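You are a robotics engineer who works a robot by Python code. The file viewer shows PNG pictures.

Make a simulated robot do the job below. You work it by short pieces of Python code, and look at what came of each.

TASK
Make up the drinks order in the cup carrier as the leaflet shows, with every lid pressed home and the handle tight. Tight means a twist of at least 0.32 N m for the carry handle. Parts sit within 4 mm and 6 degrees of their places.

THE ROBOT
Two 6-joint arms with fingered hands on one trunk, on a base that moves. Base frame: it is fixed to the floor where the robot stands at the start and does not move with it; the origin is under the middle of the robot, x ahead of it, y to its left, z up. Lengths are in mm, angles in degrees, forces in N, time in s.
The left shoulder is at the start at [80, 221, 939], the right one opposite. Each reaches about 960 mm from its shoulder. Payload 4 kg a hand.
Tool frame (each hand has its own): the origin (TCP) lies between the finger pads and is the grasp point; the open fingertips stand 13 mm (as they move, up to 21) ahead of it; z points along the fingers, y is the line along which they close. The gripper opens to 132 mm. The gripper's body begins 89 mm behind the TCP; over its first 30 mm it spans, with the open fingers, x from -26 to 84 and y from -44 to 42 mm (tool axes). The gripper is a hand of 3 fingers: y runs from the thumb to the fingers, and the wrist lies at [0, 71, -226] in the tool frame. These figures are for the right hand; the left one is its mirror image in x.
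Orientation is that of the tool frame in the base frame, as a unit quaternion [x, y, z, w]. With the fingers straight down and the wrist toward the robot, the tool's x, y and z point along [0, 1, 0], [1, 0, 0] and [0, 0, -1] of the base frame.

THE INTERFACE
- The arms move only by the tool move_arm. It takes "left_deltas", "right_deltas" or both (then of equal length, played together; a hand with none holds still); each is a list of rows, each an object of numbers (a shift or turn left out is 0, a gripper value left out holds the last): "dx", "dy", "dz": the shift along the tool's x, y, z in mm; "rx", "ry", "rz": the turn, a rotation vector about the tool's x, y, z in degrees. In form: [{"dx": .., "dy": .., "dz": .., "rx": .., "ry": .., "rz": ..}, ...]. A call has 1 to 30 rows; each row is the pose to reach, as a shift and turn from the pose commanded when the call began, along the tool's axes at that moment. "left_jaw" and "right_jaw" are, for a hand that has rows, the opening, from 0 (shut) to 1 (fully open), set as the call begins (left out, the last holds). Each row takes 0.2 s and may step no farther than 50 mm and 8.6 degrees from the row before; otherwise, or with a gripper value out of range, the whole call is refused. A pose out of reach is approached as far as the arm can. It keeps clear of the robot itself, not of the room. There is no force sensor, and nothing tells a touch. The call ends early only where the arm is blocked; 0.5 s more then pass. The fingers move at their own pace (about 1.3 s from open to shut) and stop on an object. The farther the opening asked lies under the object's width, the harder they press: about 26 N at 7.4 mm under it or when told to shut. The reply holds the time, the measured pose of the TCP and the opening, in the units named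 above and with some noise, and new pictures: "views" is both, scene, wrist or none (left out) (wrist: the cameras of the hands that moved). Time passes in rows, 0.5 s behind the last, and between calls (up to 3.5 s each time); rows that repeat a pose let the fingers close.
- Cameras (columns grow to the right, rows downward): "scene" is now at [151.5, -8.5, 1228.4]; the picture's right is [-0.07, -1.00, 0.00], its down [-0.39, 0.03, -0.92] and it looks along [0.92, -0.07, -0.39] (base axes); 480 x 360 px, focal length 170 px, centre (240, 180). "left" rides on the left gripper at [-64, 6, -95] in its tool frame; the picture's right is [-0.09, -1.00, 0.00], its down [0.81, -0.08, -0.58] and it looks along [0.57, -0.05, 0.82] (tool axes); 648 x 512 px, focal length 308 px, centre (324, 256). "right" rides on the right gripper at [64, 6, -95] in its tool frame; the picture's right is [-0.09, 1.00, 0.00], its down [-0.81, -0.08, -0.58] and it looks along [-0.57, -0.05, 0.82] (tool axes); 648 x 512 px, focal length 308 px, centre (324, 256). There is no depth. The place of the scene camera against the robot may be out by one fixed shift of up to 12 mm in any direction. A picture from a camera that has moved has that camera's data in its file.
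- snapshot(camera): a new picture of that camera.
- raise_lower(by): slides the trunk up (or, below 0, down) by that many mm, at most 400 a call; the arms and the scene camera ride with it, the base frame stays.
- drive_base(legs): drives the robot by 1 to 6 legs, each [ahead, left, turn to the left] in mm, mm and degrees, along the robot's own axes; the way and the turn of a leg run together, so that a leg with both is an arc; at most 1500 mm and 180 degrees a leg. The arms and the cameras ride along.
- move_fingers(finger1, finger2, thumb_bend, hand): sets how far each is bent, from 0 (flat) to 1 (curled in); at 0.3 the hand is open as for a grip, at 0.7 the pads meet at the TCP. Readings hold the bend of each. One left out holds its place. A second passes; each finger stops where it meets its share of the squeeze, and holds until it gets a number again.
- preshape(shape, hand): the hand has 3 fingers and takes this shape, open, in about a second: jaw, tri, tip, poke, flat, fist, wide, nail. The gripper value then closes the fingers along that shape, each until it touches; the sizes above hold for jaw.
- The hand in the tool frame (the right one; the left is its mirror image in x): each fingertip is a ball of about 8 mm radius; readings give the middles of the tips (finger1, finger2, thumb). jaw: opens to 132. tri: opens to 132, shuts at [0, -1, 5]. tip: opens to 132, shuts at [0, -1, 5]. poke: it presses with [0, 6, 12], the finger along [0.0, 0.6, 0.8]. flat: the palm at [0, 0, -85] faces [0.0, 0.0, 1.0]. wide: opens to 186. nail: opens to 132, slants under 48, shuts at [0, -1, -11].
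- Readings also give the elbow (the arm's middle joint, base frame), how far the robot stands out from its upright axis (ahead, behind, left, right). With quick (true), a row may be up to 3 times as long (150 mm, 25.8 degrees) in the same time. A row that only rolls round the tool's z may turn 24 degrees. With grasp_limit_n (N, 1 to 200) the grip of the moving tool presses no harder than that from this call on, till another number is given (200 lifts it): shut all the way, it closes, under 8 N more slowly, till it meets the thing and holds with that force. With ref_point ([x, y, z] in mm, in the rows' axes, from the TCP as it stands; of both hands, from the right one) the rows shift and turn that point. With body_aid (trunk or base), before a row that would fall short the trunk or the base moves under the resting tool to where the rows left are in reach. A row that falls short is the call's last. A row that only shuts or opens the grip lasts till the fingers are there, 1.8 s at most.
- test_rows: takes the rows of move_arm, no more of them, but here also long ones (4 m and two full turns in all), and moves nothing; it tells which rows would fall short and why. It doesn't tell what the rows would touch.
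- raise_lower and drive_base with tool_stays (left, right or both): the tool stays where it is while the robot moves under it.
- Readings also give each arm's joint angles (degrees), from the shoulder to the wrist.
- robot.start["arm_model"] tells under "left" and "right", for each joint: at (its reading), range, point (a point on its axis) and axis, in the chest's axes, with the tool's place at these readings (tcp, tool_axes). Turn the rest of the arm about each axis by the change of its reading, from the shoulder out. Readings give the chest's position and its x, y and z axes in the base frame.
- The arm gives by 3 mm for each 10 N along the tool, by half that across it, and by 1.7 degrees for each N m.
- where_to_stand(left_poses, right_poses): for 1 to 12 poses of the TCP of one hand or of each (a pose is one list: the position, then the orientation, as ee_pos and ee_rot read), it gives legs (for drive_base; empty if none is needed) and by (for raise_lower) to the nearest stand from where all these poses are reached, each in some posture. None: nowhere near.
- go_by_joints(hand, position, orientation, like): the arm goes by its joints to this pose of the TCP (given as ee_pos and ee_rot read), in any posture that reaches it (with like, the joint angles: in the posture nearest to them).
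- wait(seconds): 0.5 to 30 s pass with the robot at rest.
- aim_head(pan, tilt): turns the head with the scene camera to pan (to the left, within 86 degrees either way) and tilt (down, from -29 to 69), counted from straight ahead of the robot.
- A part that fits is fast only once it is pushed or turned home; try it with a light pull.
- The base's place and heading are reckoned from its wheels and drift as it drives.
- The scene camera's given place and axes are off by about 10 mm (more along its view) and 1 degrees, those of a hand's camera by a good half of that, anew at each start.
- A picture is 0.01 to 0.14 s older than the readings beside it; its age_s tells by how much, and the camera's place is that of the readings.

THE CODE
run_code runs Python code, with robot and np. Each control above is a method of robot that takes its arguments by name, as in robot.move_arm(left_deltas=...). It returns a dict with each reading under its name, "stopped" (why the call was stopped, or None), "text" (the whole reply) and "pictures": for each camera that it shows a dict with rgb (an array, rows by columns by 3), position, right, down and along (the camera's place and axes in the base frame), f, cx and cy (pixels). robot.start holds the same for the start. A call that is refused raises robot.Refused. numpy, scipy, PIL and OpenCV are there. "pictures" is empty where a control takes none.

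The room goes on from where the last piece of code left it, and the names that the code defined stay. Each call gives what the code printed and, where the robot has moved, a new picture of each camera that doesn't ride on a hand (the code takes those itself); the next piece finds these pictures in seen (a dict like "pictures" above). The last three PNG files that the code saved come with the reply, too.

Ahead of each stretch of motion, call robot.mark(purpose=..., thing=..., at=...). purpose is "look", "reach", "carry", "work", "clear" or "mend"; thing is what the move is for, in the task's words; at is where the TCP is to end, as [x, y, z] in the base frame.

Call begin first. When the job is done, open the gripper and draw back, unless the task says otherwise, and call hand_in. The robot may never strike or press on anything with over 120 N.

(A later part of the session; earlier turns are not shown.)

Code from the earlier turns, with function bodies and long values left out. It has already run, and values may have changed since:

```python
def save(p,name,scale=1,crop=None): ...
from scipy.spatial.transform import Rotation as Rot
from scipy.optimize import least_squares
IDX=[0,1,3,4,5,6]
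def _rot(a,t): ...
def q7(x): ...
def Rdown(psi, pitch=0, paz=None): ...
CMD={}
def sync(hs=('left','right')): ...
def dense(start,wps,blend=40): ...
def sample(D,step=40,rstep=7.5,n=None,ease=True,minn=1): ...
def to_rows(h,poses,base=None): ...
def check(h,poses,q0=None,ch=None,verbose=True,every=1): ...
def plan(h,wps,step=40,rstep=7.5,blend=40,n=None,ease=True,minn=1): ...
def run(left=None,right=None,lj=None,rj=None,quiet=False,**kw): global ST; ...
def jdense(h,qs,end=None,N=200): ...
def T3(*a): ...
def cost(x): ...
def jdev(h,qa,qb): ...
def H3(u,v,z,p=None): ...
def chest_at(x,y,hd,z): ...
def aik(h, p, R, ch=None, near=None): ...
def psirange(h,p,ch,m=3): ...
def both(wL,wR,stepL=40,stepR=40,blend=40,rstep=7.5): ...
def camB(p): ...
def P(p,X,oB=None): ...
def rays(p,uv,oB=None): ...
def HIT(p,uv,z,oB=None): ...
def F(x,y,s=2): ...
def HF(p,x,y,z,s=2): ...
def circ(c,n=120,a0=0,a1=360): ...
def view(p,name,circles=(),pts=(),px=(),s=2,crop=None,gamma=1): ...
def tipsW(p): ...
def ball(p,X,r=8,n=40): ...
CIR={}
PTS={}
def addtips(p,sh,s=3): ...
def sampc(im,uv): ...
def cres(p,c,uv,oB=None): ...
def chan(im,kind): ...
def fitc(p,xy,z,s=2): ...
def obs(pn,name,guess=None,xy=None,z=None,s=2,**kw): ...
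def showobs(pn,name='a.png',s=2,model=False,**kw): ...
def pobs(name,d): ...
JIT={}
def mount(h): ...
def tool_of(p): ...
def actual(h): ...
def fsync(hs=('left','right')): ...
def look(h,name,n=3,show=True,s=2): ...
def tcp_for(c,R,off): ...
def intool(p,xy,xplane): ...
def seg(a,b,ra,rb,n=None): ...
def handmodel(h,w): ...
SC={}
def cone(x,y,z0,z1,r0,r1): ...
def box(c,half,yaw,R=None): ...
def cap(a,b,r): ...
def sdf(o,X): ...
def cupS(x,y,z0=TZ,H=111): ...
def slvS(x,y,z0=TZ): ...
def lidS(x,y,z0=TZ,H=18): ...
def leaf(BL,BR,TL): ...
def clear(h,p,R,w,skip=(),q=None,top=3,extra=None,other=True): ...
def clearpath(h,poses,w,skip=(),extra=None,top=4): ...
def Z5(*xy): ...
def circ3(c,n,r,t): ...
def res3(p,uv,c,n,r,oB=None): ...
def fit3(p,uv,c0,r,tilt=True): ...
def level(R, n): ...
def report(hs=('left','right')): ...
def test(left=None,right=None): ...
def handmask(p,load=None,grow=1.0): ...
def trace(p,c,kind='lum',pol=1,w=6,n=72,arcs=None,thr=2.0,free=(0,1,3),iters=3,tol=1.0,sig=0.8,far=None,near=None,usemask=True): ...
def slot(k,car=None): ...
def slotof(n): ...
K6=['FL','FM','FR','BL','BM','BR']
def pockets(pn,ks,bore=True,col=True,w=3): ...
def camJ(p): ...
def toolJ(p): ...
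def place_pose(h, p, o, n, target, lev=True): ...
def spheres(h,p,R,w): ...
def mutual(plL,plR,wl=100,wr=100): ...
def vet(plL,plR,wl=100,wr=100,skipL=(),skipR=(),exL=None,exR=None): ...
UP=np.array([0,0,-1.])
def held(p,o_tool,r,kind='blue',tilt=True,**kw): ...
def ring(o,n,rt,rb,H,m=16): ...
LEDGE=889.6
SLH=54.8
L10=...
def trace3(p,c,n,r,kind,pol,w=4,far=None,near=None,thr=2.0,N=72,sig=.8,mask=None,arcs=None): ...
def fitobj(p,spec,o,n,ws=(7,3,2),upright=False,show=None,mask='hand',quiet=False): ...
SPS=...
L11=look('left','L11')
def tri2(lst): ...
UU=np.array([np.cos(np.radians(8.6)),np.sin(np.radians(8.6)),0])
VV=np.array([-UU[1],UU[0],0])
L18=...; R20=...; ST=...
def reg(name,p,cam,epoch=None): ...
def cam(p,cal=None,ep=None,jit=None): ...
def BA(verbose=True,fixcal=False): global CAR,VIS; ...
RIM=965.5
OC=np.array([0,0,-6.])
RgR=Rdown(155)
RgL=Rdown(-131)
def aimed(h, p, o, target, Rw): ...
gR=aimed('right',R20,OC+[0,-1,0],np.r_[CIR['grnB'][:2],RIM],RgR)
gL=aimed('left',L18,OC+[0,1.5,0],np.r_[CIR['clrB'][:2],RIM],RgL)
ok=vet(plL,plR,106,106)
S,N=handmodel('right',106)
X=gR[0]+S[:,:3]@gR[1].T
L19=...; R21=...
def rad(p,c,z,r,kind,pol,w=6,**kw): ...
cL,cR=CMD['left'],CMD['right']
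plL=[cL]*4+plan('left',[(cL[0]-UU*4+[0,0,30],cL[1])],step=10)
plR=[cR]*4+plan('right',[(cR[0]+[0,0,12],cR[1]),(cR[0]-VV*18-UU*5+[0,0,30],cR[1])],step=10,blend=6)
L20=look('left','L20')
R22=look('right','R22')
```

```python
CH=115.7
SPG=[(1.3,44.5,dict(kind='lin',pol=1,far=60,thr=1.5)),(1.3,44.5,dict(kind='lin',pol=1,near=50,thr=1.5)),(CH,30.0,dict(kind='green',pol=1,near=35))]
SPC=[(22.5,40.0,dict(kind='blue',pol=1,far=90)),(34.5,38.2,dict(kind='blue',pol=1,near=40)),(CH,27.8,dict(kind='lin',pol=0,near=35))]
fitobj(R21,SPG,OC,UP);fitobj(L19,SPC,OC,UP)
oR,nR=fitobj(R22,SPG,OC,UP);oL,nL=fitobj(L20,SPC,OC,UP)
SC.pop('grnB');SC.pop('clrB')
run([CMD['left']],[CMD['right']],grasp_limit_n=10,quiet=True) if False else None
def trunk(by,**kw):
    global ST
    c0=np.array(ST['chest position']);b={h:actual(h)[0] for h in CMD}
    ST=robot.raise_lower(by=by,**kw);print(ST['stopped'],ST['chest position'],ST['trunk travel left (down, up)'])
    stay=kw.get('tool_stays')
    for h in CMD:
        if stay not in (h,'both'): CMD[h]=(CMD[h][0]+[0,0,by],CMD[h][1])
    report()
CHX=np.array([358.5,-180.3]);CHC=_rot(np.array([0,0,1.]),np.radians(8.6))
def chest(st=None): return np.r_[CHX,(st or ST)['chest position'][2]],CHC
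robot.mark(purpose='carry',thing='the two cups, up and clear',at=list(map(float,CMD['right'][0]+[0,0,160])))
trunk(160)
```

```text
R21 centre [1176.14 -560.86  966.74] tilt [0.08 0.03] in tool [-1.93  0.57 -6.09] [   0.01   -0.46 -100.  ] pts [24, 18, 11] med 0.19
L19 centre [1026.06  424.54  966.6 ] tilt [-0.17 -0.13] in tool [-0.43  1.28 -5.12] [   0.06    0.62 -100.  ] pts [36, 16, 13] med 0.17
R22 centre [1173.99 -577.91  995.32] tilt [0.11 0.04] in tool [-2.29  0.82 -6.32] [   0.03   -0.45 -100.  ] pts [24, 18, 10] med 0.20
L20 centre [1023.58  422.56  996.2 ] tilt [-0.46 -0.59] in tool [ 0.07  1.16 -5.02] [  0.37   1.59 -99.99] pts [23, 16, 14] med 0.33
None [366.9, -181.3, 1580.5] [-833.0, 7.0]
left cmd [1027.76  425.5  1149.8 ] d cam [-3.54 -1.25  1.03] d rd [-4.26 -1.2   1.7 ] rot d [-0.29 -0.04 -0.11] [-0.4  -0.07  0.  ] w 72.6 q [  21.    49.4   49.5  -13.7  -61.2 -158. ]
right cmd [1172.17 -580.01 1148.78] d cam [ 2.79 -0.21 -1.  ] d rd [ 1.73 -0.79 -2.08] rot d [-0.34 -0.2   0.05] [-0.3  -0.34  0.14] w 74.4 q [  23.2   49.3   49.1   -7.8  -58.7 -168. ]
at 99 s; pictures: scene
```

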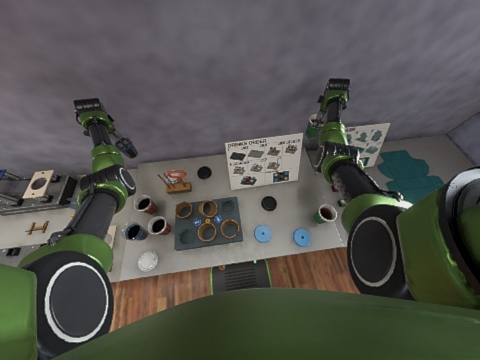

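```python
for k in K6: SC['col'+k]=cone(*slot(k),885,896.5,44,44)
for k in ['FM','FR','BL','BM']: SC['s'+k]=slvS(*slot(k),LEDGE)
SC['clrA']=cupS(628,352,849.8,116)
FLOOR=853
RpL=Rdown(-138);RpR=Rdown(178)
def world2cmd(h,p,R):
    return np.array(p,float)-DOFF[h],R
DOFF={'left':np.array([-2.0,-1.0,2.5]),'right':np.array([0.5,1.0,-0.5])}
hovL=np.r_[slot('FL'),910+CH]-RpL@oL-DOFF['left'];hovR=np.r_[slot('FR'),925+CH]-RpR@oR-DOFF['right']
cL,cR=CMD['left'],CMD['right']
wL=[((830,400,1135),Rdown(-133)),(np.r_[hovL[:2]+[8,10],1105],RpL),(hovL+[0,0,30],RpL),(hovL,RpL)]
wR=[(cR[0]-UU*260+[0,0,-15],Rdown(150)),(np.r_[hovR[:2]+[10,-12],1095],RpR),(hovR+[0,0,25],RpR),(hovR,RpR)]
plL,plR=both(wL,wR,34,34,45)
ok=vet(plL,plR,74,74,skipR=['sFR'],exL=ring(oL,nL,44,29,CH),exR=ring(oR,nR,45,30,CH))
print([ (p-np.r_[hovR[:2],0]).round() for p,R in plR[-6:]]);print([ (p-np.r_[hovL[:2],0]).round() for p,R in plL[-6:]])
```

```text
left rows 27 worst err 0.0 min margin 0.4
left clearance [(10.6, 'colFL', 'load', 26), (17.1, 'carrier', 'load', 26), (26.1, 'wall', 'thumbP', 0), (34.6, 'redA', 'load', 20)]
right rows 27 worst err 15.2 min margin 0.0
right clearance [(28.9, 'colFR', 'load', 26), (33.7, 'wall', 'thumbP', 0), (35.4, 'carrier', 'load', 26), (39.6, 'sFM', 'load', 26)]
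between arms (np.float64(67.5), 26)
right hand would fall short: row 6, 7, 8, 9, 10, 11 (row 6: joint 6 at its end (1 is at the shoulder); short by 12.0 mm and 1.0 degrees; another posture of the arm reaches the last pose; with body_aid the robot looks for a place from which the rows are in reach)
left fingertips at the last pose, as now bent (base frame): [[572.0, 87.0, 1015.0], [588.0, 68.0, 1015.0], [647.0, 137.0, 1016.0]]
right fingertips at the last pose, as now bent (base frame): [[606.0, -136.0, 1027.0], [605.0, -112.0, 1027.0], [697.0, -127.0, 1028.0]]
[array([  52.,  -91., 1101.]), array([  36.,  -61., 1099.]), array([  21.,  -32., 1094.]), array([   7.,  -10., 1075.]), array([   0.,   -0., 1050.]), array([   0.,   -0., 1035.])]
[array([  24.,   33., 1106.]), array([  12.,   16., 1094.]), array([   4.,    6., 1073.]), array([   1.,    2., 1050.]), array([   0.,    0., 1029.]), array([   0.,    0., 1018.])]
at 99 s; pictures: scene
```

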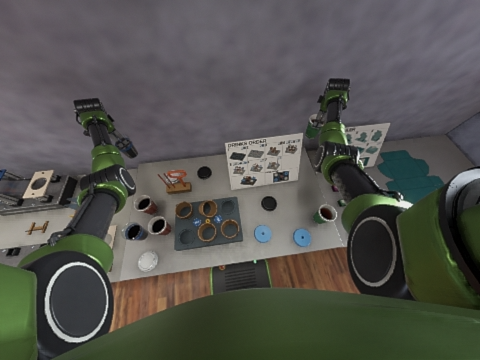

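```python
RpL=Rdown(-132);hovL=np.r_[slot('FL'),910+CH]-RpL@oL-DOFF['left']
wL=[((830,400,1135),Rdown(-122)),(np.r_[hovL[:2]+[6,8],1100],RpL),(hovL+[0,0,30],RpL),(hovL,RpL)]
wR=[(cR[0]-UU*260+[0,0,-15],Rdown(128)),(np.r_[hovR[:2]+[3,-4],1108],RpR),(hovR+[0,0,30],RpR),(hovR,RpR)]
plL,plR=both(wL,wR,34,34,40)
ok=vet(plL,plR,74,74,skipR=['sFR'],exL=ring(oL,nL,44,29,CH),exR=ring(oR,nR,45,30,CH))
print([ (p-np.r_[hovR[:2],0]).round() for p,R in plR[-6:]])
robot.mark(purpose='carry',thing='a tea cup to the front right sleeve and a cold cup to the front left pocket',at=list(map(float,hovR)))
if ok:
    run(plL,plR,grasp_limit_n=10)
    L21=look('left','L21');R23=look('right','R23')
```

```text
left rows 28 worst err 0.0 min margin 7.3
left clearance [(10.6, 'colFL', 'load', 27), (17.1, 'carrier', 'load', 27), (26.0, 'wall', 'thumbP', 0), (30.9, 'redA', 'load', 21)]
right rows 28 worst err 0.0 min margin 5.4
right clearance [(28.9, 'colFR', 'load', 27), (34.1, 'wall', 'thumbP', 0), (35.4, 'carrier', 'load', 27), (39.6, 'sFM', 'load', 27)]
between arms (np.float64(62.0), 27)
[array([  41.,  -74., 1112.]), array([  25.,  -45., 1110.]), array([  10.,  -18., 1103.]), array([   1.,   -2., 1077.]), array([   0.,   -0., 1050.]), array([   0.,   -0., 1035.])]
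left cmd [ 617.03  107.89 1018.18] d cam [-3.66 -1.08  0.09] d rd [-2.93  0.11  3.12] rot d [-0.22 -0.13 -0.19] [-0.15 -0.07 -0.2 ] w 72.9 q [  -6.1  -34.9  130.5  -29.3  -67.9 -130.2]
right cmd [ 649.57 -124.36 1034.88] d cam [ 1.35  0.37 -2.16] d rd [ 0.93 -1.34 -3.48] rot d [-0.19 -0.23 -0.2 ] [-0.09 -0.24 -0.27] w 74.9 q [ -59.5  -14.   118.8  -37.6  -89.2 -114.5]
at 106 s; pictures: scene, l.png, r.png
```

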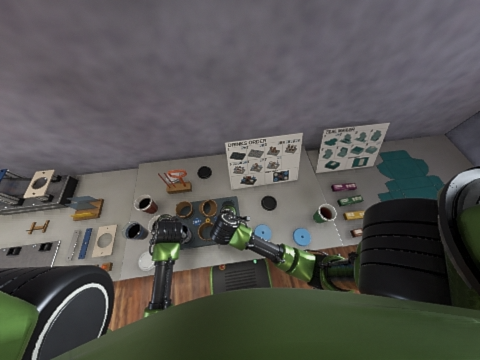

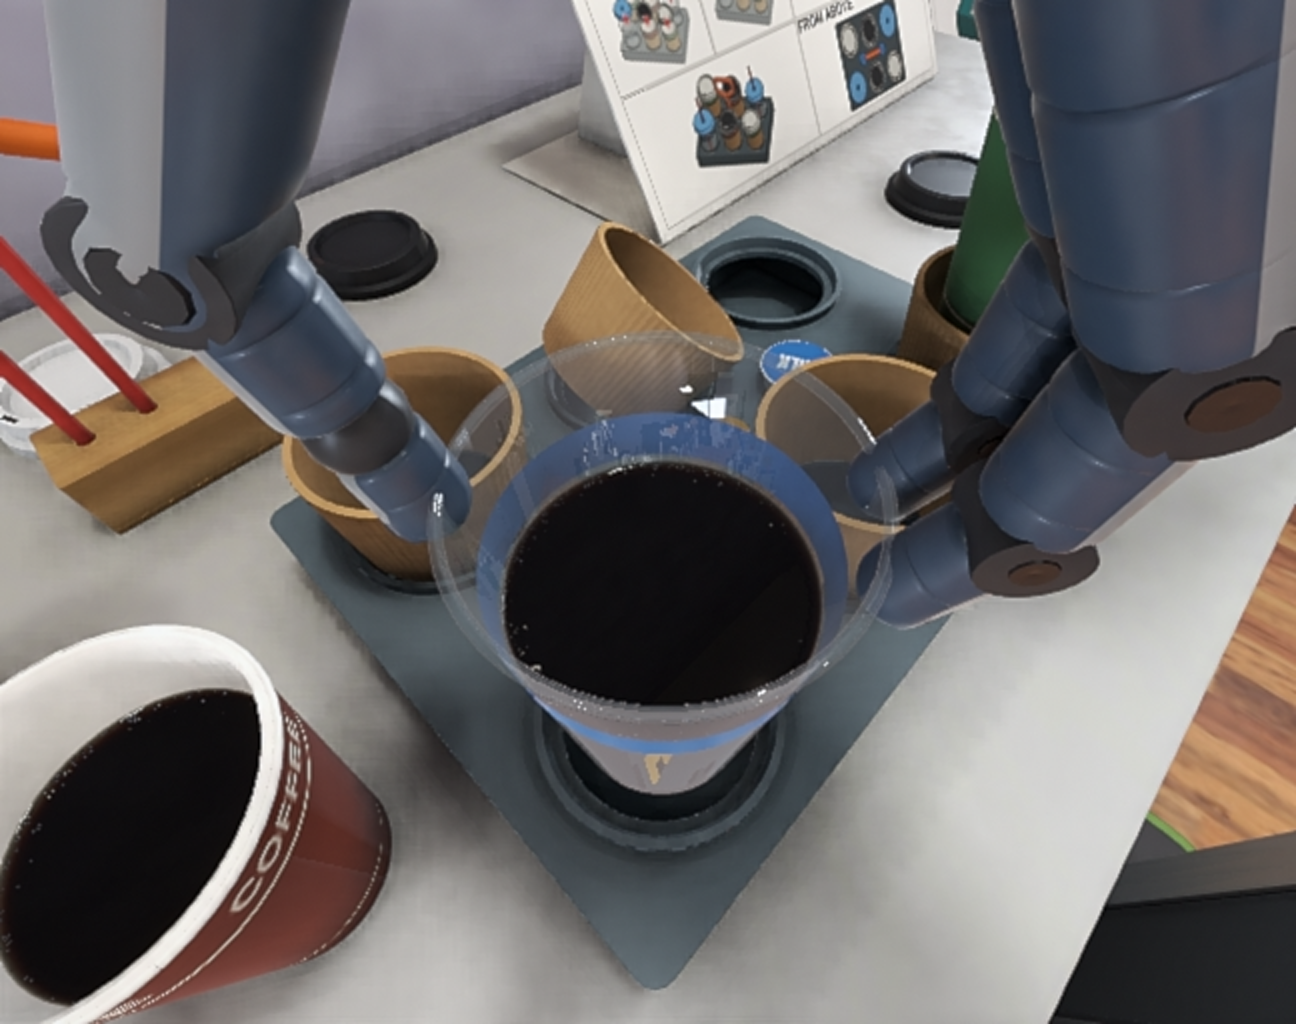

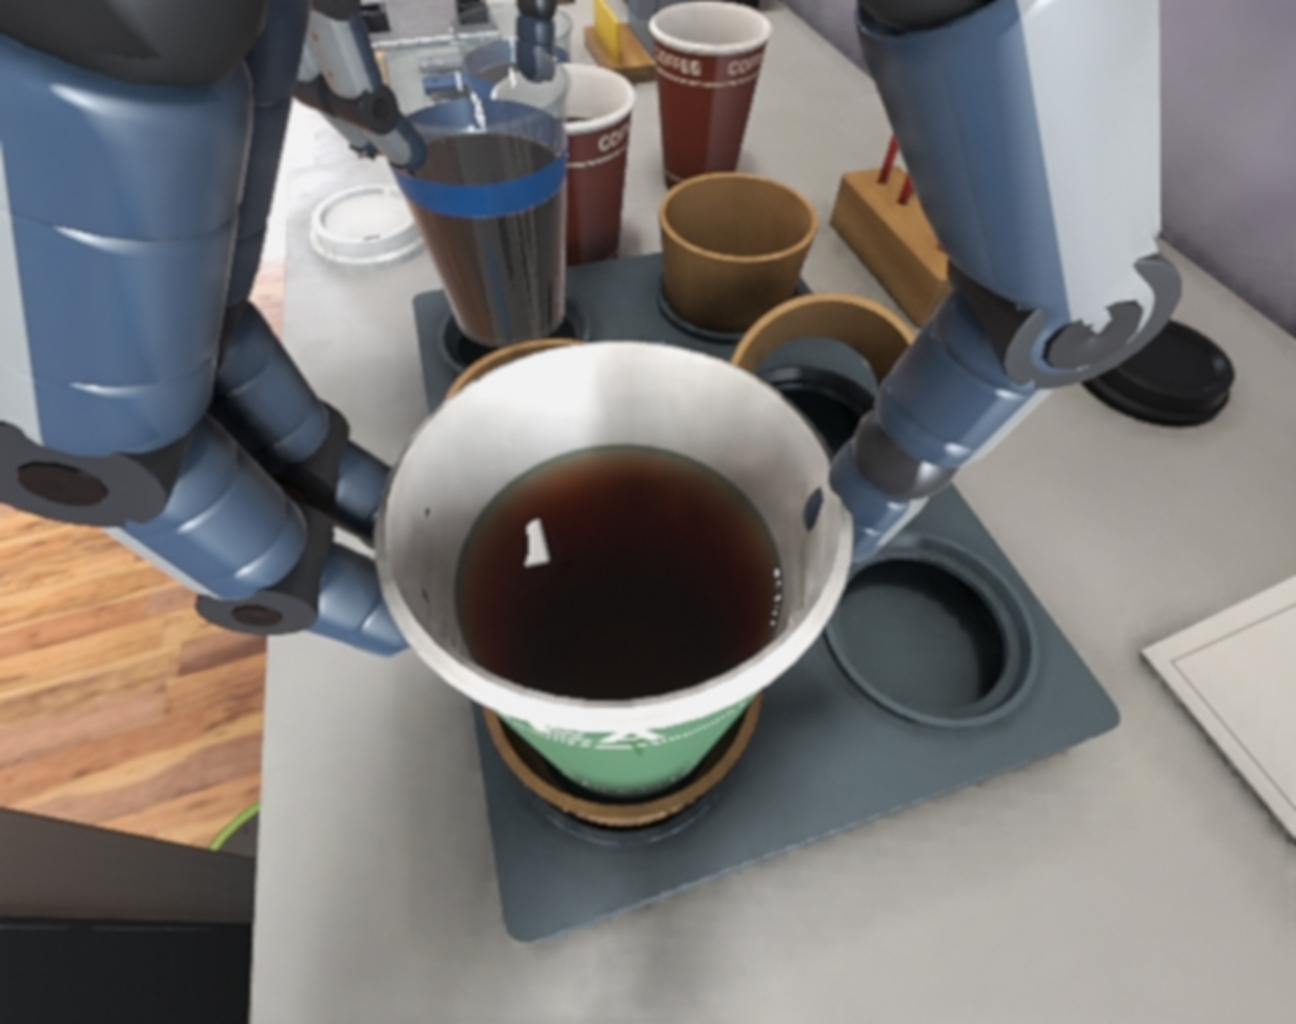

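```python
oL,nL=fitobj(L21,SPC,oL,nL);oR,nR=fitobj(R23,SPG,oR,nR)
handmask(L21,ring(oL,nL,44,29,CH,40)*[1,1,1,2]);handmask(R23,ring(oR,nR,45,30,CH,40)*[1,1,1,2])
obs('L21','blA',kind='lin',pol=-1,w=4,near=70);obs('L21','blB',kind='lin',pol=-1,w=4,near=70);obs('L21','creamRw',kind='blue',w=4);pockets('L21',['BR'],bore=False)
pobs('leafBL',dict(L21=(665,241),R23=(1143,653)));pobs('bFLb',dict(L21=(119,532)));pobs('st1b',dict(L21=(84,438)));pobs('st2b',dict(L21=(146,406)))
pockets('R23',['BR']);obs('R23','blA',kind='lin',pol=-1,w=4,near=70)
obs('L21','redA',kind='lin',pol=1,w=8,far=70)
obs('R23','redB',xy=[(648,30),(715,1),(771,25),(705,56)],z=964,kind='lin',pol=1,w=3,near=80)
BA(verbose=['redA','redB']);print(JIT['L21'],JIT['R23'])
view(L21,'a.png',s=7,crop=(240,90,440,240));view(R23,'b.png',s=7,crop=(320,110,500,260),gamma=.7)
S7=look('scene','S7',8,show=False);save(S7,'c.png',12,(160,180,260,260))
```

```text
L21 centre [ 613.44  106.49 1023.68] tilt [ 0.93 -0.57] in tool [ 0.29  0.2  -5.42] [  2.3   -0.23 -99.97] pts [24, 15, 14] med 0.20
R23 centre [ 650.81 -120.89 1038.43] tilt [-0.25  1.18] in tool [-3.07  0.22 -5.72] [ -1.73   0.12 -99.98] pts [24, 20, 14] med 0.15
L21 blA [1017.     63.96  851.21   46.82] 18
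L21 blB [ 813.82 -337.4   851.23   46.94] 17
L21 creamRw [706.15 -55.14 903.8   14.32] 19
L21 colBR [778.13 -98.86 896.51  43.87] 21
R23 boreBR [ 780.81 -101.64  886.65   35.46] 29
R23 colBR [ 779.94 -101.05  896.51   43.87] 18
R23 blA [1020.35   63.35  851.21   47.68] 21
L21 redA [657.63 236.06 964.19  43.56] 8
R23 redB [769.84 327.51 964.    40.65] 32
L [ 0.35 -5.09 -1.07 -0.41  0.84  0.7 ] R [-3.37  0.96 -4.7   0.63 -1.03  0.49] ep1 [-0.21  0.61  0.11] car [697.12   2.61   8.78 131.8  114.88] [0.58 0.58 0.07]
redA [658.05 236.66 964.26  44.17] [0.75 0.77 1.16 0.18]
redB [770.57 333.23 964.26  44.21] [1.28 2.47 1.16 0.22]
worst px [(('L2', 'slvM'), 1.43), (('L1', 'hdb'), 1.36), (('L19', 'bBLb'), 1.27), (('L18', 'hdb'), 1.2), (('R7', 'bFLt'), 1.1)]
[ 0.14  0.59 -0.37 -0.06  0.01 -0.04] [ 0.49  0.08 -0.02 -0.03  0.02  0.  ]
at 106 s; pictures: a.png, b.png, c.png
```

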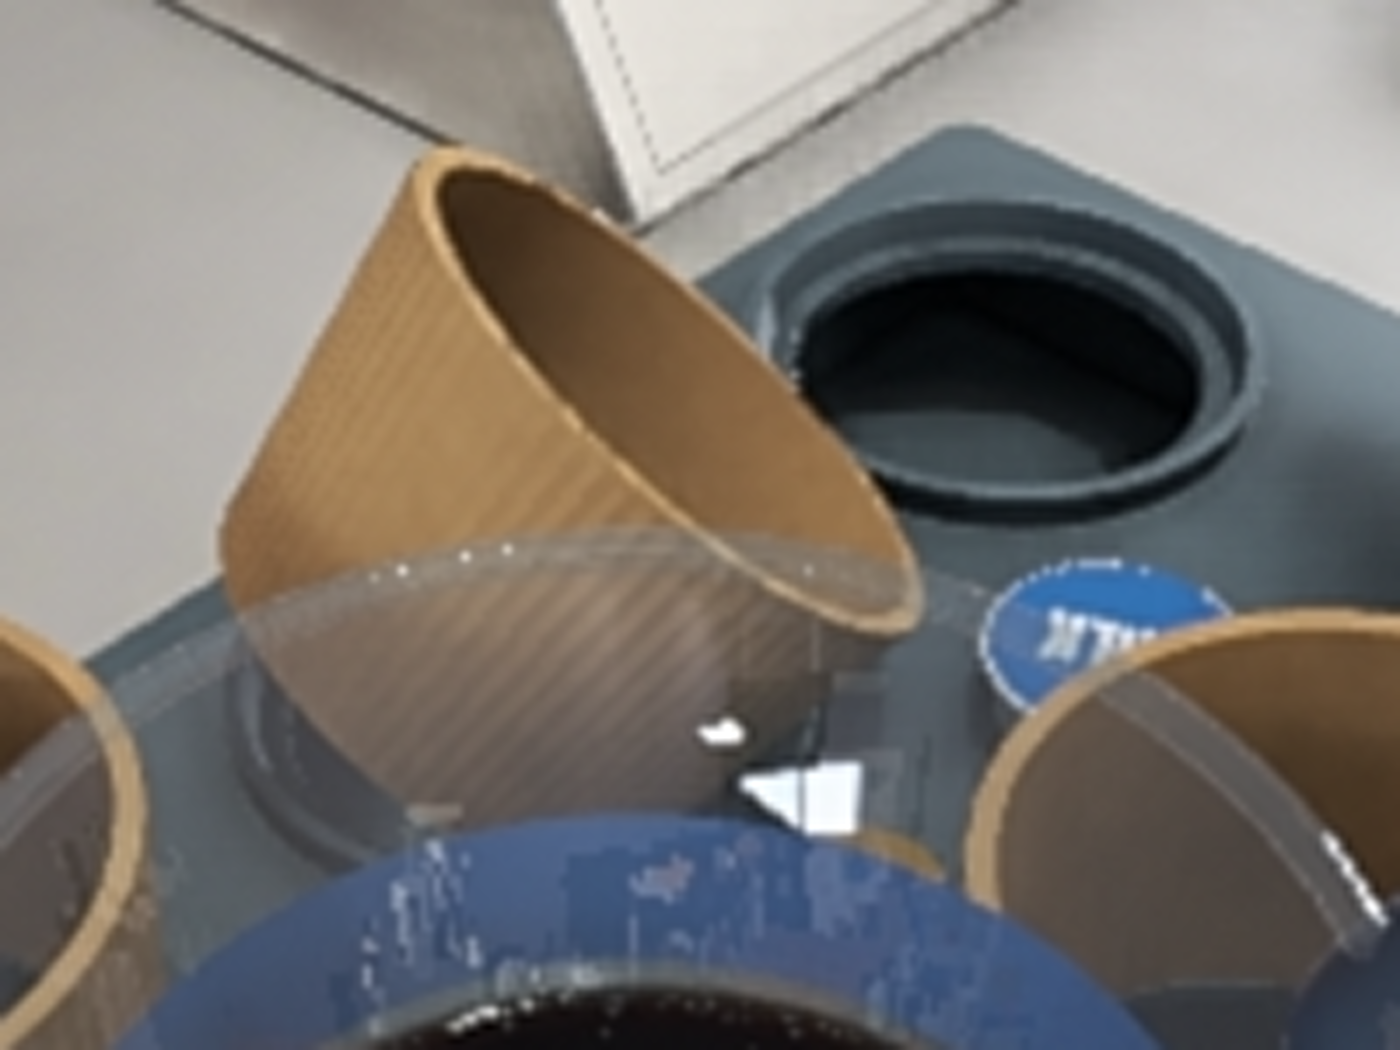

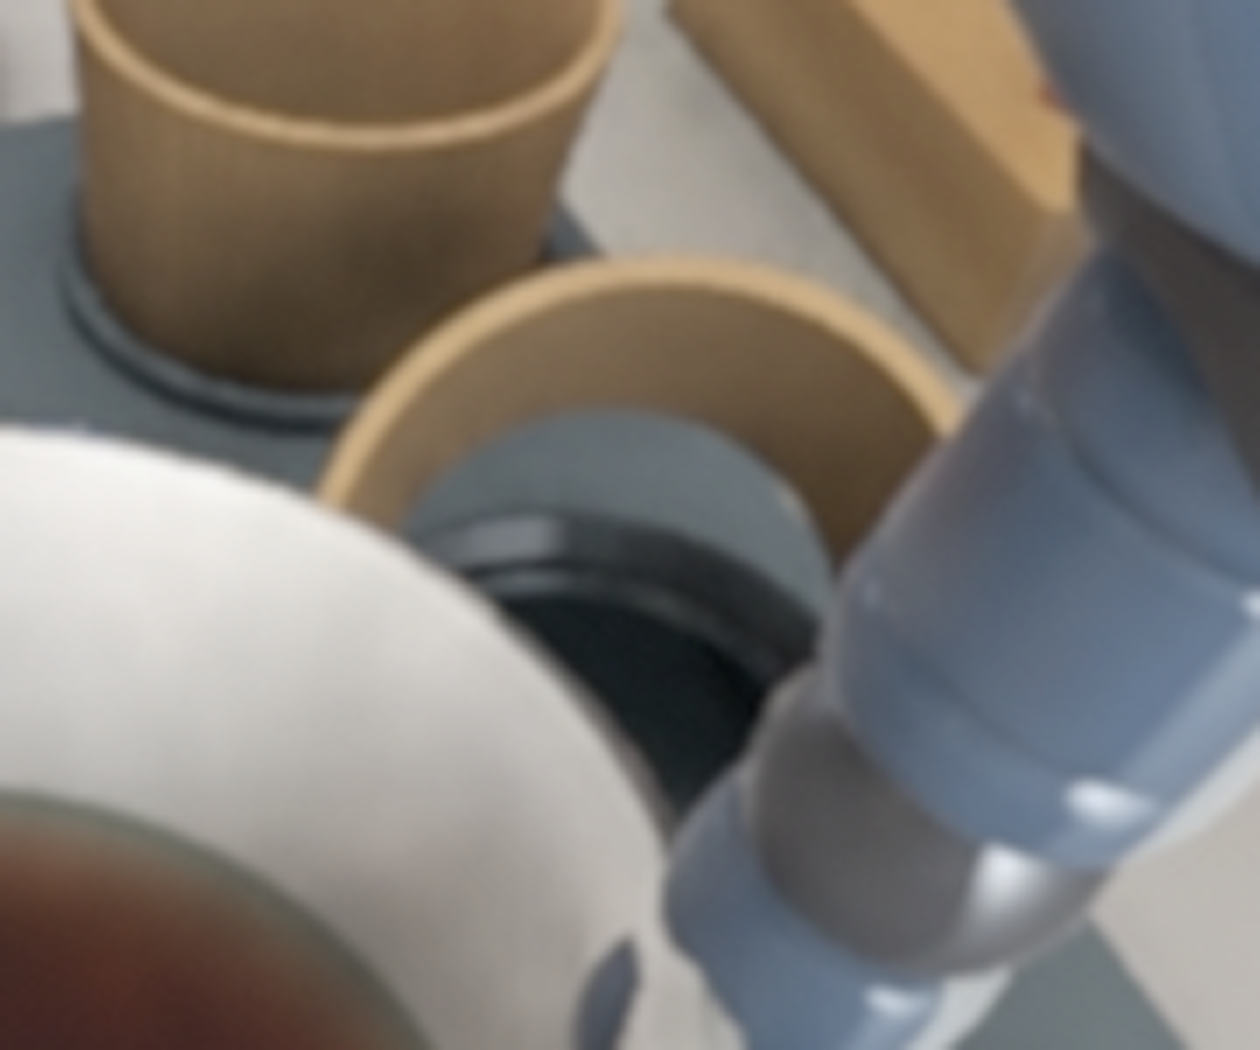

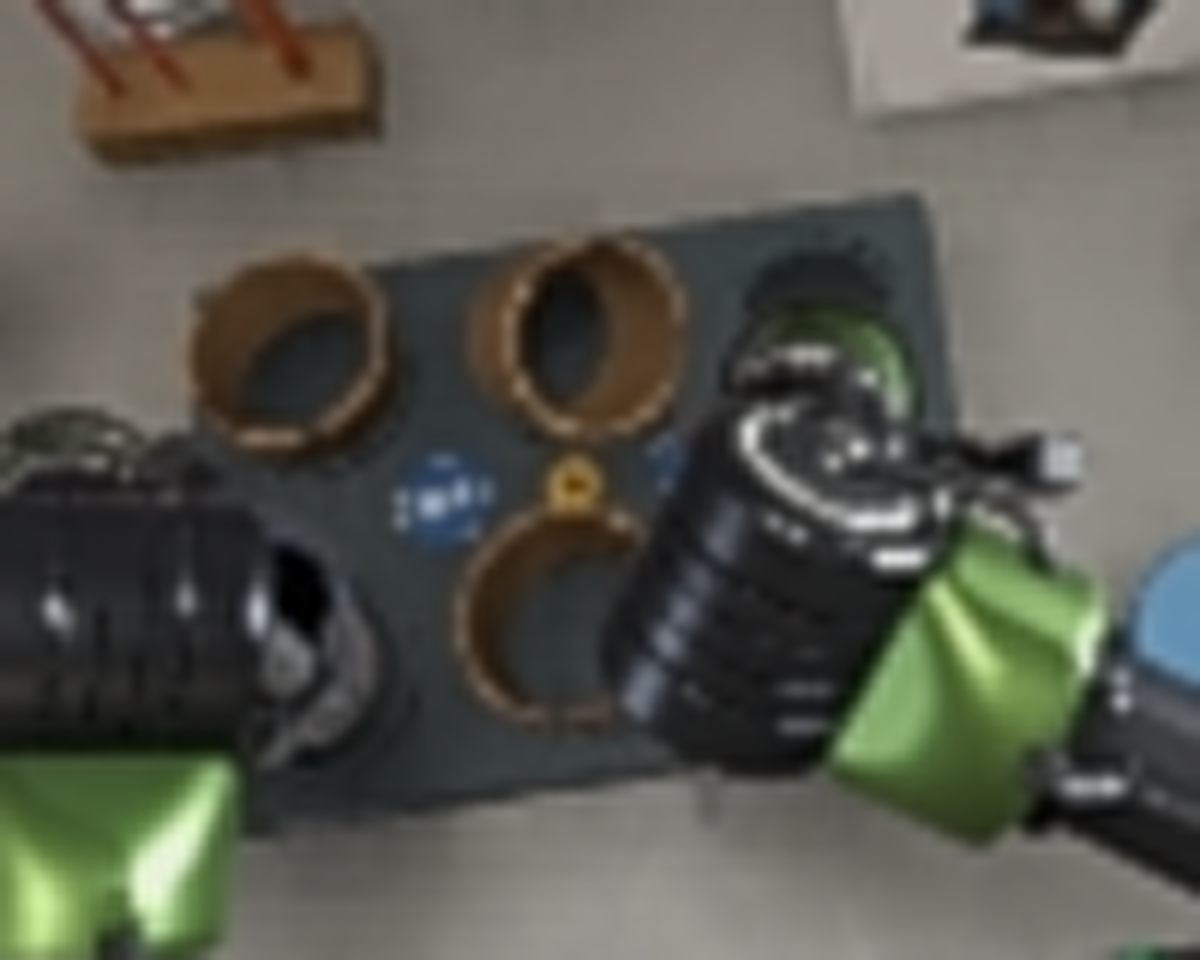

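```python
def Zc(xy,x0,y0,s): return np.array([[648-(x0+x/s),512-(y0+y/s)] for x,y in xy])
D=[(L21,0,43.75,Zc([(440,147),(600,215),(750,335),(880,485),(922,590),(885,636),(745,592),(565,428),(422,210)],240,90,7)),
   (L21,SLH,37.9,Zc([(220,545),(260,660),(340,765),(410,830)],240,90,7)),
   (R23,0,43.75,Zc([(322,490),(420,350),(540,275),(670,255),(810,285),(900,350),(960,415)],320,110,7)),
   (R23,SLH,35,Zc([(405,520),(490,440),(610,408),(740,450),(825,560)],320,110,7))]
def f(x):
    n=np.r_[x[3:],1];n/=np.linalg.norm(n);return np.concatenate([res3(p,uv,x[:3]-n*dz,n,r,camJ(p)) for p,dz,r,uv in D])
s=least_squares(f,[762,-10,945,0,-.7]);x=s.x;nT=np.r_[x[3:],1];nT/=np.linalg.norm(nT);cT=x[:3]
print(cT,nT,'tilt',np.degrees(np.arccos(nT[2])),'az',np.degrees(np.arctan2(nT[1],nT[0])),'rms',np.sqrt(np.mean(s.fun**2)),'bottom centre',cT-nT*SLH,'slot',slot('BM'))
B=circ3(cT-nT*SLH,nT,37.9,np.linspace(0,2*np.pi,72));print('lowest',B[B[:,2].argmin()],np.hypot(*(B[B[:,2].argmin(),:2]-slot('BM'))))
W=np.vstack([circ3(cT-nT*SLH*(1-t),nT,37.9+5.85*t,np.linspace(0,2*np.pi,144)) for t in np.linspace(0,1,30)])
rr=np.hypot(*(W[:,:2]-slot('BM')).T);m=W[:,2]<897
for z0 in [870,875,880,885,890,895]: k=(np.abs(W[:,2]-z0)<1.2);print(z0,rr[k].max() if k.any() else None)
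```

```text
[752.15  -9.   939.21] [-0.26 -0.6   0.76] tilt 40.847758003323584 az -113.52275083738918 rms 0.5897388025302086 bottom centre [766.45  23.86 897.75] slot [762.25  12.66]
lowest [753.94  -1.95 872.98] 16.806388068371877
870 None
875 22.95671561481534
880 29.076345975031817
885 33.920278246999224
890 37.25032154180628
895 40.921477149827965
at 106 s; pictures: none, as the robot has not moved
```

```python
SC.pop('sBM');SC['redB']=cupS(772,335,849.8,116);SC['redA']=cupS(658,237,849.8,116)
azT=np.degrees(np.arctan2(nT[1],nT[0]))
for lean in [41,34,28]:
    R=Rdown(azT-90+360,lean,azT+180);g=cT-nT*11-R@np.array([0,-1.2,4.5])
    q=aik('right',g,R);print(lean,g,q[IDX],clear('right',g,R,106,(),q,5));mutual(None,[(g,R)],74,106)
PARK=np.array([742,-248.])
Rk=level(Rdown(160),nR);tk=np.r_[PARK,849.8-1+CH]-Rk@oR-[0.5,1.0,0.5]
cR=CMD['right']
plR=plan('right',[(cR[0]+[0,0,62],cR[1]),(np.r_[tk[:2],1085],Rk),(tk+[0,0,25],Rk)],step=30,blend=28)
plR+=sample(dense(plR[-1],[(tk,Rk)]),step=9,ease=False)
ok=vet(None,plR,74,74,skipR=['sFR'],exR=ring(oR,nR,45,30,CH));print([(p-np.r_[cR[0][:2],0]).round() for p,R in plR[:6]])
```

```text
41 [752.74  -4.64 934.28] [-51.03  -7.64  86.93 -51.37 -47.8  -56.13] [(1.4, 'sFM', 'fingerM'), (3.8, 'sFR', 'cam'), (24.2, 'creamL', 'fingerT'), (24.9, 'carrier', 'fingerT'), (26.8, 'colFM', 'fingerT')]
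between arms (np.float64(104.4), 0)
34 [752.91  -4.24 934.62] [-51.47  -4.98  87.25 -46.39 -54.77 -65.23] [(3.0, 'sFM', 'fingerM'), (18.7, 'sFR', 'cam'), (25.5, 'creamL', 'fingerT'), (26.0, 'carrier', 'fingerT'), (27.2, 'colFM', 'fingerT')]
between arms (np.float64(86.8), 0)
28 [753.08  -3.87 934.86] [-51.84  -2.26  86.52 -43.63 -60.71 -71.52] [(4.4, 'sFM', 'fingerM'), (26.1, 'creamL', 'fingerT'), (27.1, 'carrier', 'fingerT'), (27.8, 'colFM', 'fingerT'), (29.2, 'colBM', 'fingerT')]
between arms (np.float64(69.0), 0)
right rows 15 worst err 0.0 min margin 16.8
right clearance [(33.1, 'buA', 'load', 14), (40.1, 'blB', 'load', 14), (40.7, 'colFR', 'load', 0), (42.1, 'sFM', 'load', 0)]
between arms (np.float64(63.7), 0)
[array([   0.,    0., 1048.]), array([   0.,   -0., 1072.]), array([   9.,  -12., 1094.]), array([  25.,  -35., 1094.]), array([  41.,  -58., 1092.]), array([  58.,  -81., 1089.])]
at 106 s; pictures: scene
```

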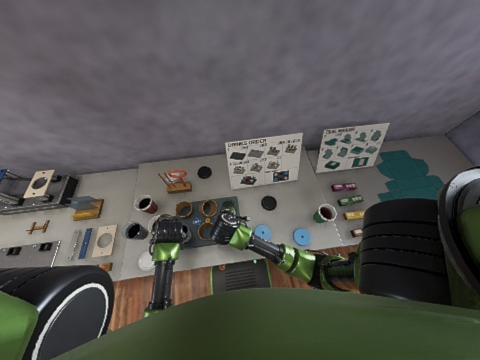

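```python
robot.mark(purpose='mend',thing='the tea cup, set down to free the hand for the tipped sleeve',at=list(map(float,tk)))
if ok:
    run(None,plR);R24=look('right','R24');fitobj(R24,SPG,oR,nR)
```

```text
right cmd [ 740.68 -251.87  958.23] d cam [ 0.67 -0.12  0.47] d rd [ 0.82 -1.63 -0.03] rot d [-0.21 -0.22 -0.2 ] [-0.31 -0.25 -0.37] w 74.7 q [ -29.2  -19.2  110.6  -35.1  -70.6 -115.9]
R24 centre [ 742.2  -248.81  964.74] tilt [-0.18  0.05] in tool [-3.37  0.29 -5.99] [ -1.48  -0.04 -99.99] pts [24, 17, 11] med 0.14
at 110 s; pictures: scene, r.png
```

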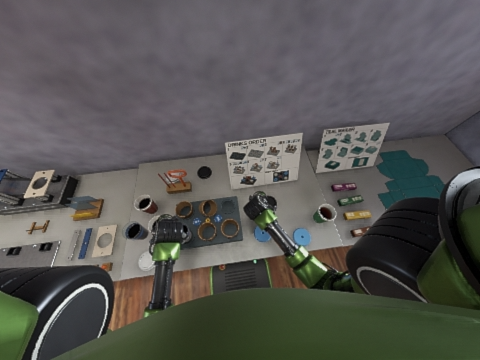

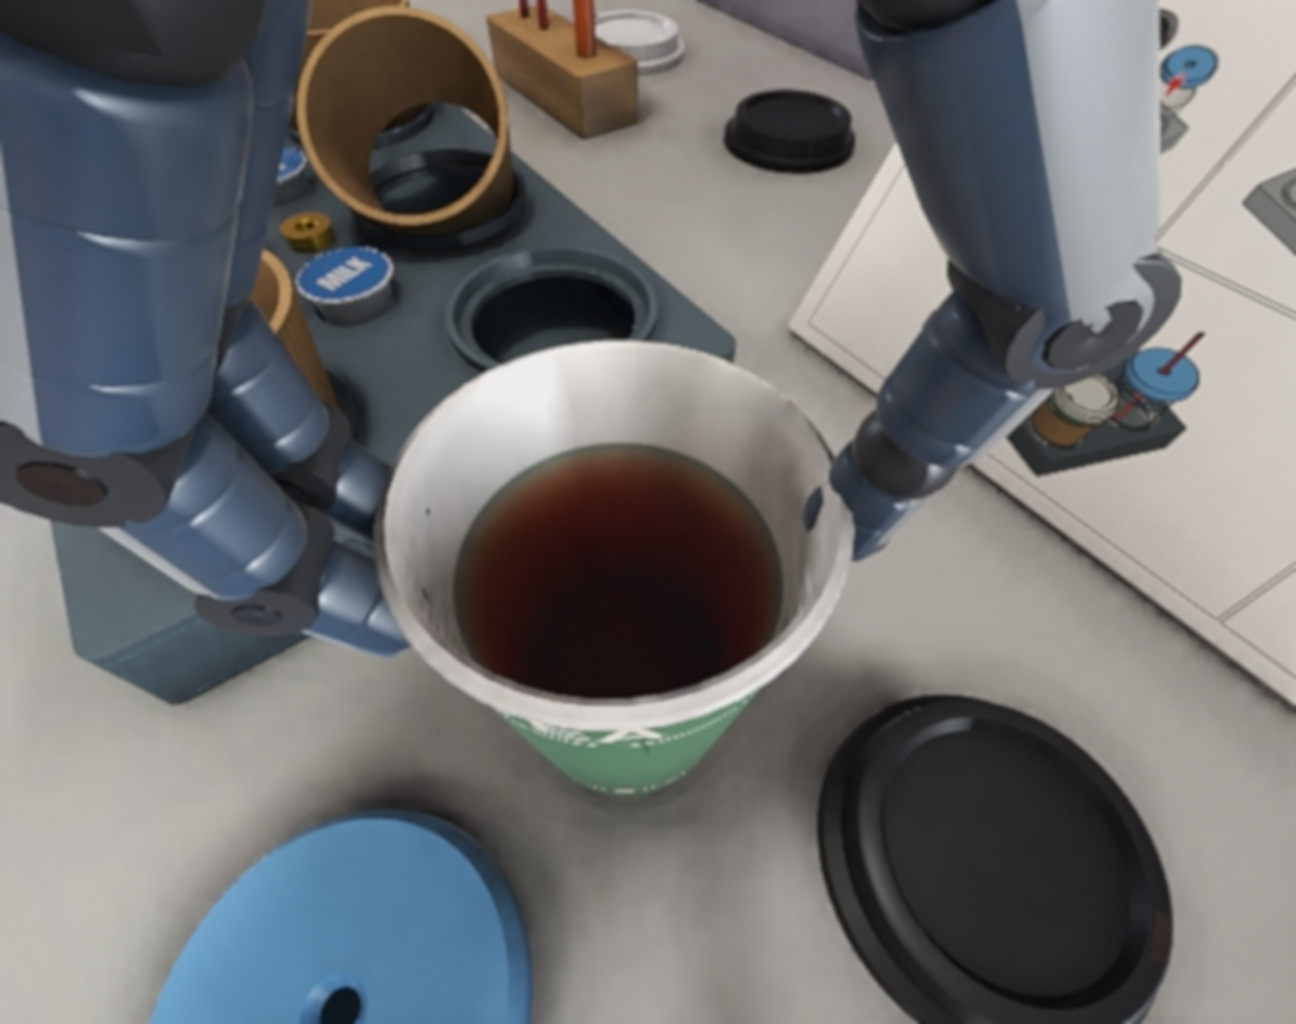

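```python
uv=trace3(R24,cT,nT,43.75,'brown',1,w=4);D.append((R24,0,43.75,uv))
s=least_squares(f,x,loss='soft_l1',f_scale=.5);x=s.x;nT=np.r_[x[3:],1];nT/=np.linalg.norm(nT);cT=x[:3];azT=np.degrees(np.arctan2(nT[1],nT[0]))
print(cT,nT,np.degrees(np.arccos(nT[2])),azT,np.median(np.abs(s.fun)))
SC['grnB']=cone(742.2,-248.8,849.8,RIM,30,44)
def tilted(n,psi):
    ax=np.cross([0,0,1.],n);return Rot.from_rotvec(ax/np.linalg.norm(ax)*np.arccos(n[2])).as_matrix()@Rdown(psi)
for fr in [1,.85]:
  for psi in [156,148,140,132]:
    a=np.arccos(nT[2])*fr;n2=np.r_[nT[:2]/np.linalg.norm(nT[:2])*np.sin(a),np.cos(a)]
    R=tilted(n2,psi);g=cT-nT*11-R@np.array([0,-1.2,4.5]);q=aik('right',g,R);print(fr,psi,g,q[IDX].round(),clear('right',g,R,104,(),q,4))
```

```text
[751.6  -11.17 938.6 ] [-0.24 -0.66  0.72] 44.290891450269925 -110.04160998511126 0.7764918113376775
1 156 [752.05  -6.44 934.  ] [-49.  -9.  87. -49. -43. -55.] [(-2.4, 'sFR', 'cam'), (1.4, 'sFM', 'fingerM'), (27.1, 'carrier', 'fingerT'), (27.1, 'creamL', 'fingerT')]
1 148 [752.11  -6.33 934.12] [-49.  -8.  88. -44. -48. -53.] [(-2.3, 'sFR', 'cam'), (5.3, 'sFM', 'fingerM'), (23.4, 'colBM', 'thumbT'), (24.0, 'carrier', 'thumbT')]
1 140 [752.19  -6.24 934.23] [-49.  -7.  88. -40. -53. -51.] [(0.2, 'sFR', 'cam'), (11.1, 'sFM', 'fingerM'), (18.4, 'carrier', 'thumbT'), (19.6, 'colBM', 'thumbT')]
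1 132 [752.29  -6.16 934.34] [-48.  -7.  89. -35. -57. -48.] [(3.5, 'sFR', 'cam'), (13.2, 'carrier', 'thumbT'), (15.4, 'colBR', 'thumbT'), (16.3, 'colBM', 'thumbT')]
0.85 156 [752.18  -6.06 934.34] [-50.  -7.  88. -45. -50. -64.] [(2.9, 'sFM', 'fingerM'), (11.5, 'sFR', 'cam'), (27.8, 'carrier', 'fingerT'), (28.0, 'colBM', 'thumbT')]
0.85 148 [752.25  -5.95 934.44] [-50.  -6.  88. -41. -56. -60.] [(6.8, 'sFM', 'fingerM'), (11.6, 'sFR', 'cam'), (24.5, 'colBM', 'thumbT'), (25.1, 'carrier', 'thumbT')]
0.85 140 [752.34  -5.84 934.54] [-50.  -5.  88. -38. -61. -57.] [(12.9, 'sFM', 'fingerM'), (13.7, 'sFR', 'cam'), (20.2, 'carrier', 'thumbT'), (21.5, 'colBM', 'thumbT')]
0.85 132 [752.44  -5.75 934.63] [-49.  -4.  88. -34. -65. -53.] [(15.6, 'carrier', 'thumbT'), (15.9, 'colBR', 'thumbT'), (16.6, 'sFR', 'cam'), (18.8, 'colBM', 'thumbT')]
at 110 s; pictures: none, as the robot has not moved
```

```python
a=np.arccos(nT[2])*.84;n2=np.r_[nT[:2]/np.linalg.norm(nT[:2])*np.sin(a),np.cos(a)]
RT=tilted(n2,140);g=cT-nT*11-RT@np.array([0,-1.2,4.5]);preT=g+nT*45
cR=CMD['right']
SC['tip']=cap(cT-nT*20,cT-nT*35,47)
plR=[cR]*3+plan('right',[(cR[0]+[0,0,62],cR[1]),(preT+[0,-35,50],tilted((n2+[0,0,1])/np.linalg.norm(n2+[0,0,1]),146)),(preT+nT*18,RT),(preT,RT)],step=28,blend=20)
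ok=vet(None,plR,74,106);SC.pop('tip')
robot.mark(purpose='mend',thing='the tipped sleeve',at=list(map(float,preT)))
if ok:
    run(None,plR,rj=0.8);R25=look('right','R25');L22=look('left','L22')
```

```text
right rows 16 worst err 0.0 min margin 27.2
right clearance [(8.3, 'grnB', 'thumbT', 0), (18.7, 'sFM', 'fingerT', 15), (25.1, 'tip', 'fingerT', 15), (45.8, 'colBR', 'thumbT', 15)]
between arms (np.float64(68.8), 11)
right cmd [741.58 -35.34 966.77] d cam [ 1.21 -1.29 -2.39] d rd [ 0.12 -1.56 -1.87] rot d [-0.31 -0.26 -0.22] [-0.29 -0.24 -0.22] w 105.5 q [-49.1 -10.1  98.8 -36.2 -64.8 -60.8]
at 114 s; pictures: scene, r.png, l.png
```

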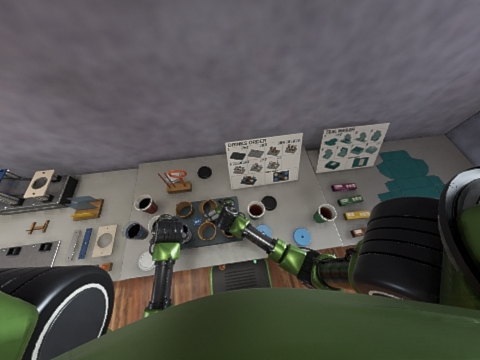

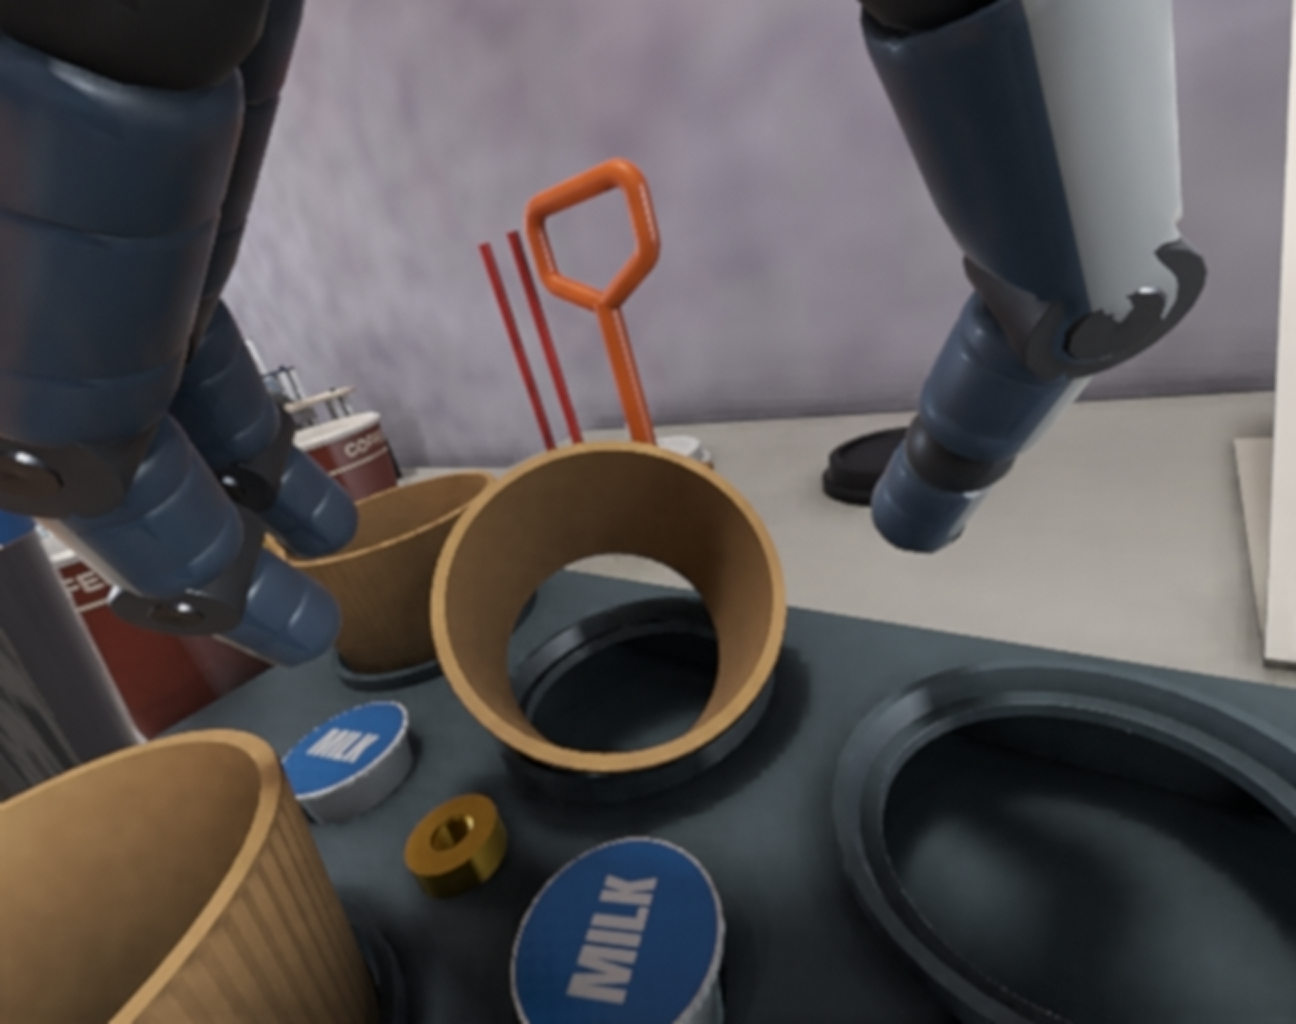

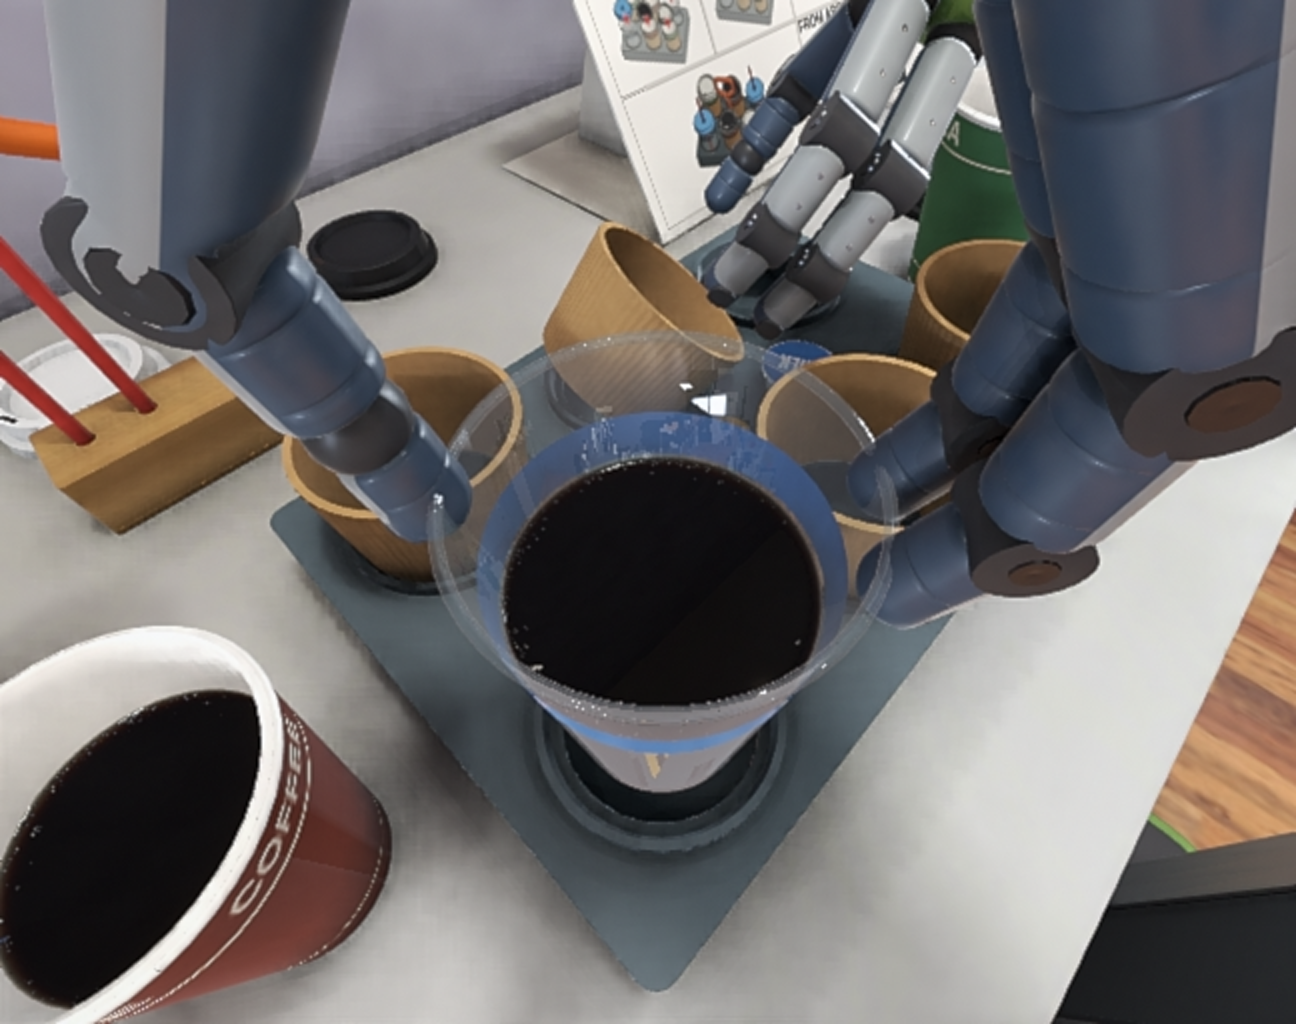

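```python
t,R=R25['tool'];o,n=fitobj(R25,[(0,43.75,dict(kind='brown',pol=1,far=180)),(SLH,35.0,dict(kind='brown',pol=-1,far=80))],R.T@(cT-t),R.T@nT,show='a.png')
c1=t+R@o;n1=R@n;print(c1,n1,np.degrees(np.arccos(n1[2])))
d=(c1-n1*11-R@np.array([0,-1.2,4.5]))-t;print(d)
cR=CMD['right'];gT=(cR[0]+d,cR[1])
plR=plan('right',[(gT[0]+n1*28,gT[1]),gT],step=14,blend=8)
ok=vet(None,plR,74,105)
if ok and np.linalg.norm(c1-cT)<6:
    robot.mark(purpose='mend',thing='the tipped sleeve',at=list(map(float,gT[0])))
    run(None,plR,quiet=True);run(None,[gT],rj=0.0,grasp_limit_n=10);R26=look('right','R26')
    oS,nS=fitobj(R26,SPS,np.array([0,-1.2,4.5])+n*11,n)
```

```text
R25 centre [751.88 -10.5  938.37] tilt [-20.8  -47.82] in tool [-5.82  2.83 37.42] [  9.74   0.04 -99.52] pts [54, 29] med 0.29
[751.88 -10.5  938.37] [-0.27 -0.62  0.74] 42.30690727409052
[ 10.14  31.08 -30.31]
right rows 5 worst err 0.0 min margin 49.5
right clearance [(13.7, 'sFM', 'fingerT', 3), (16.5, 'sFR', 'cam', 4), (22.1, 'carrier', 'thumbT', 4), (22.2, 'colBM', 'thumbT', 4)]
between arms (np.float64(85.0), 2)
right cmd [751.72  -4.25 936.46] d cam [ 2.46 -2.29 -1.76] d rd [ 1.08 -3.05 -3.16] rot d [-0.22 -0.15 -0.2 ] [-0.12 -0.32 -0.18] w 77.2 q [-50.2  -4.5  88.3 -38.1 -61.6 -56.4]
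R26 centre [754.07  -5.13 942.53] tilt [-16.49 -37.22] in tool [-5.21  2.49 -5.48] [ -1.66   4.21 -99.9 ] pts [27, 30, 9] med 0.18
at 117 s; pictures: scene, a.png, r.png
```

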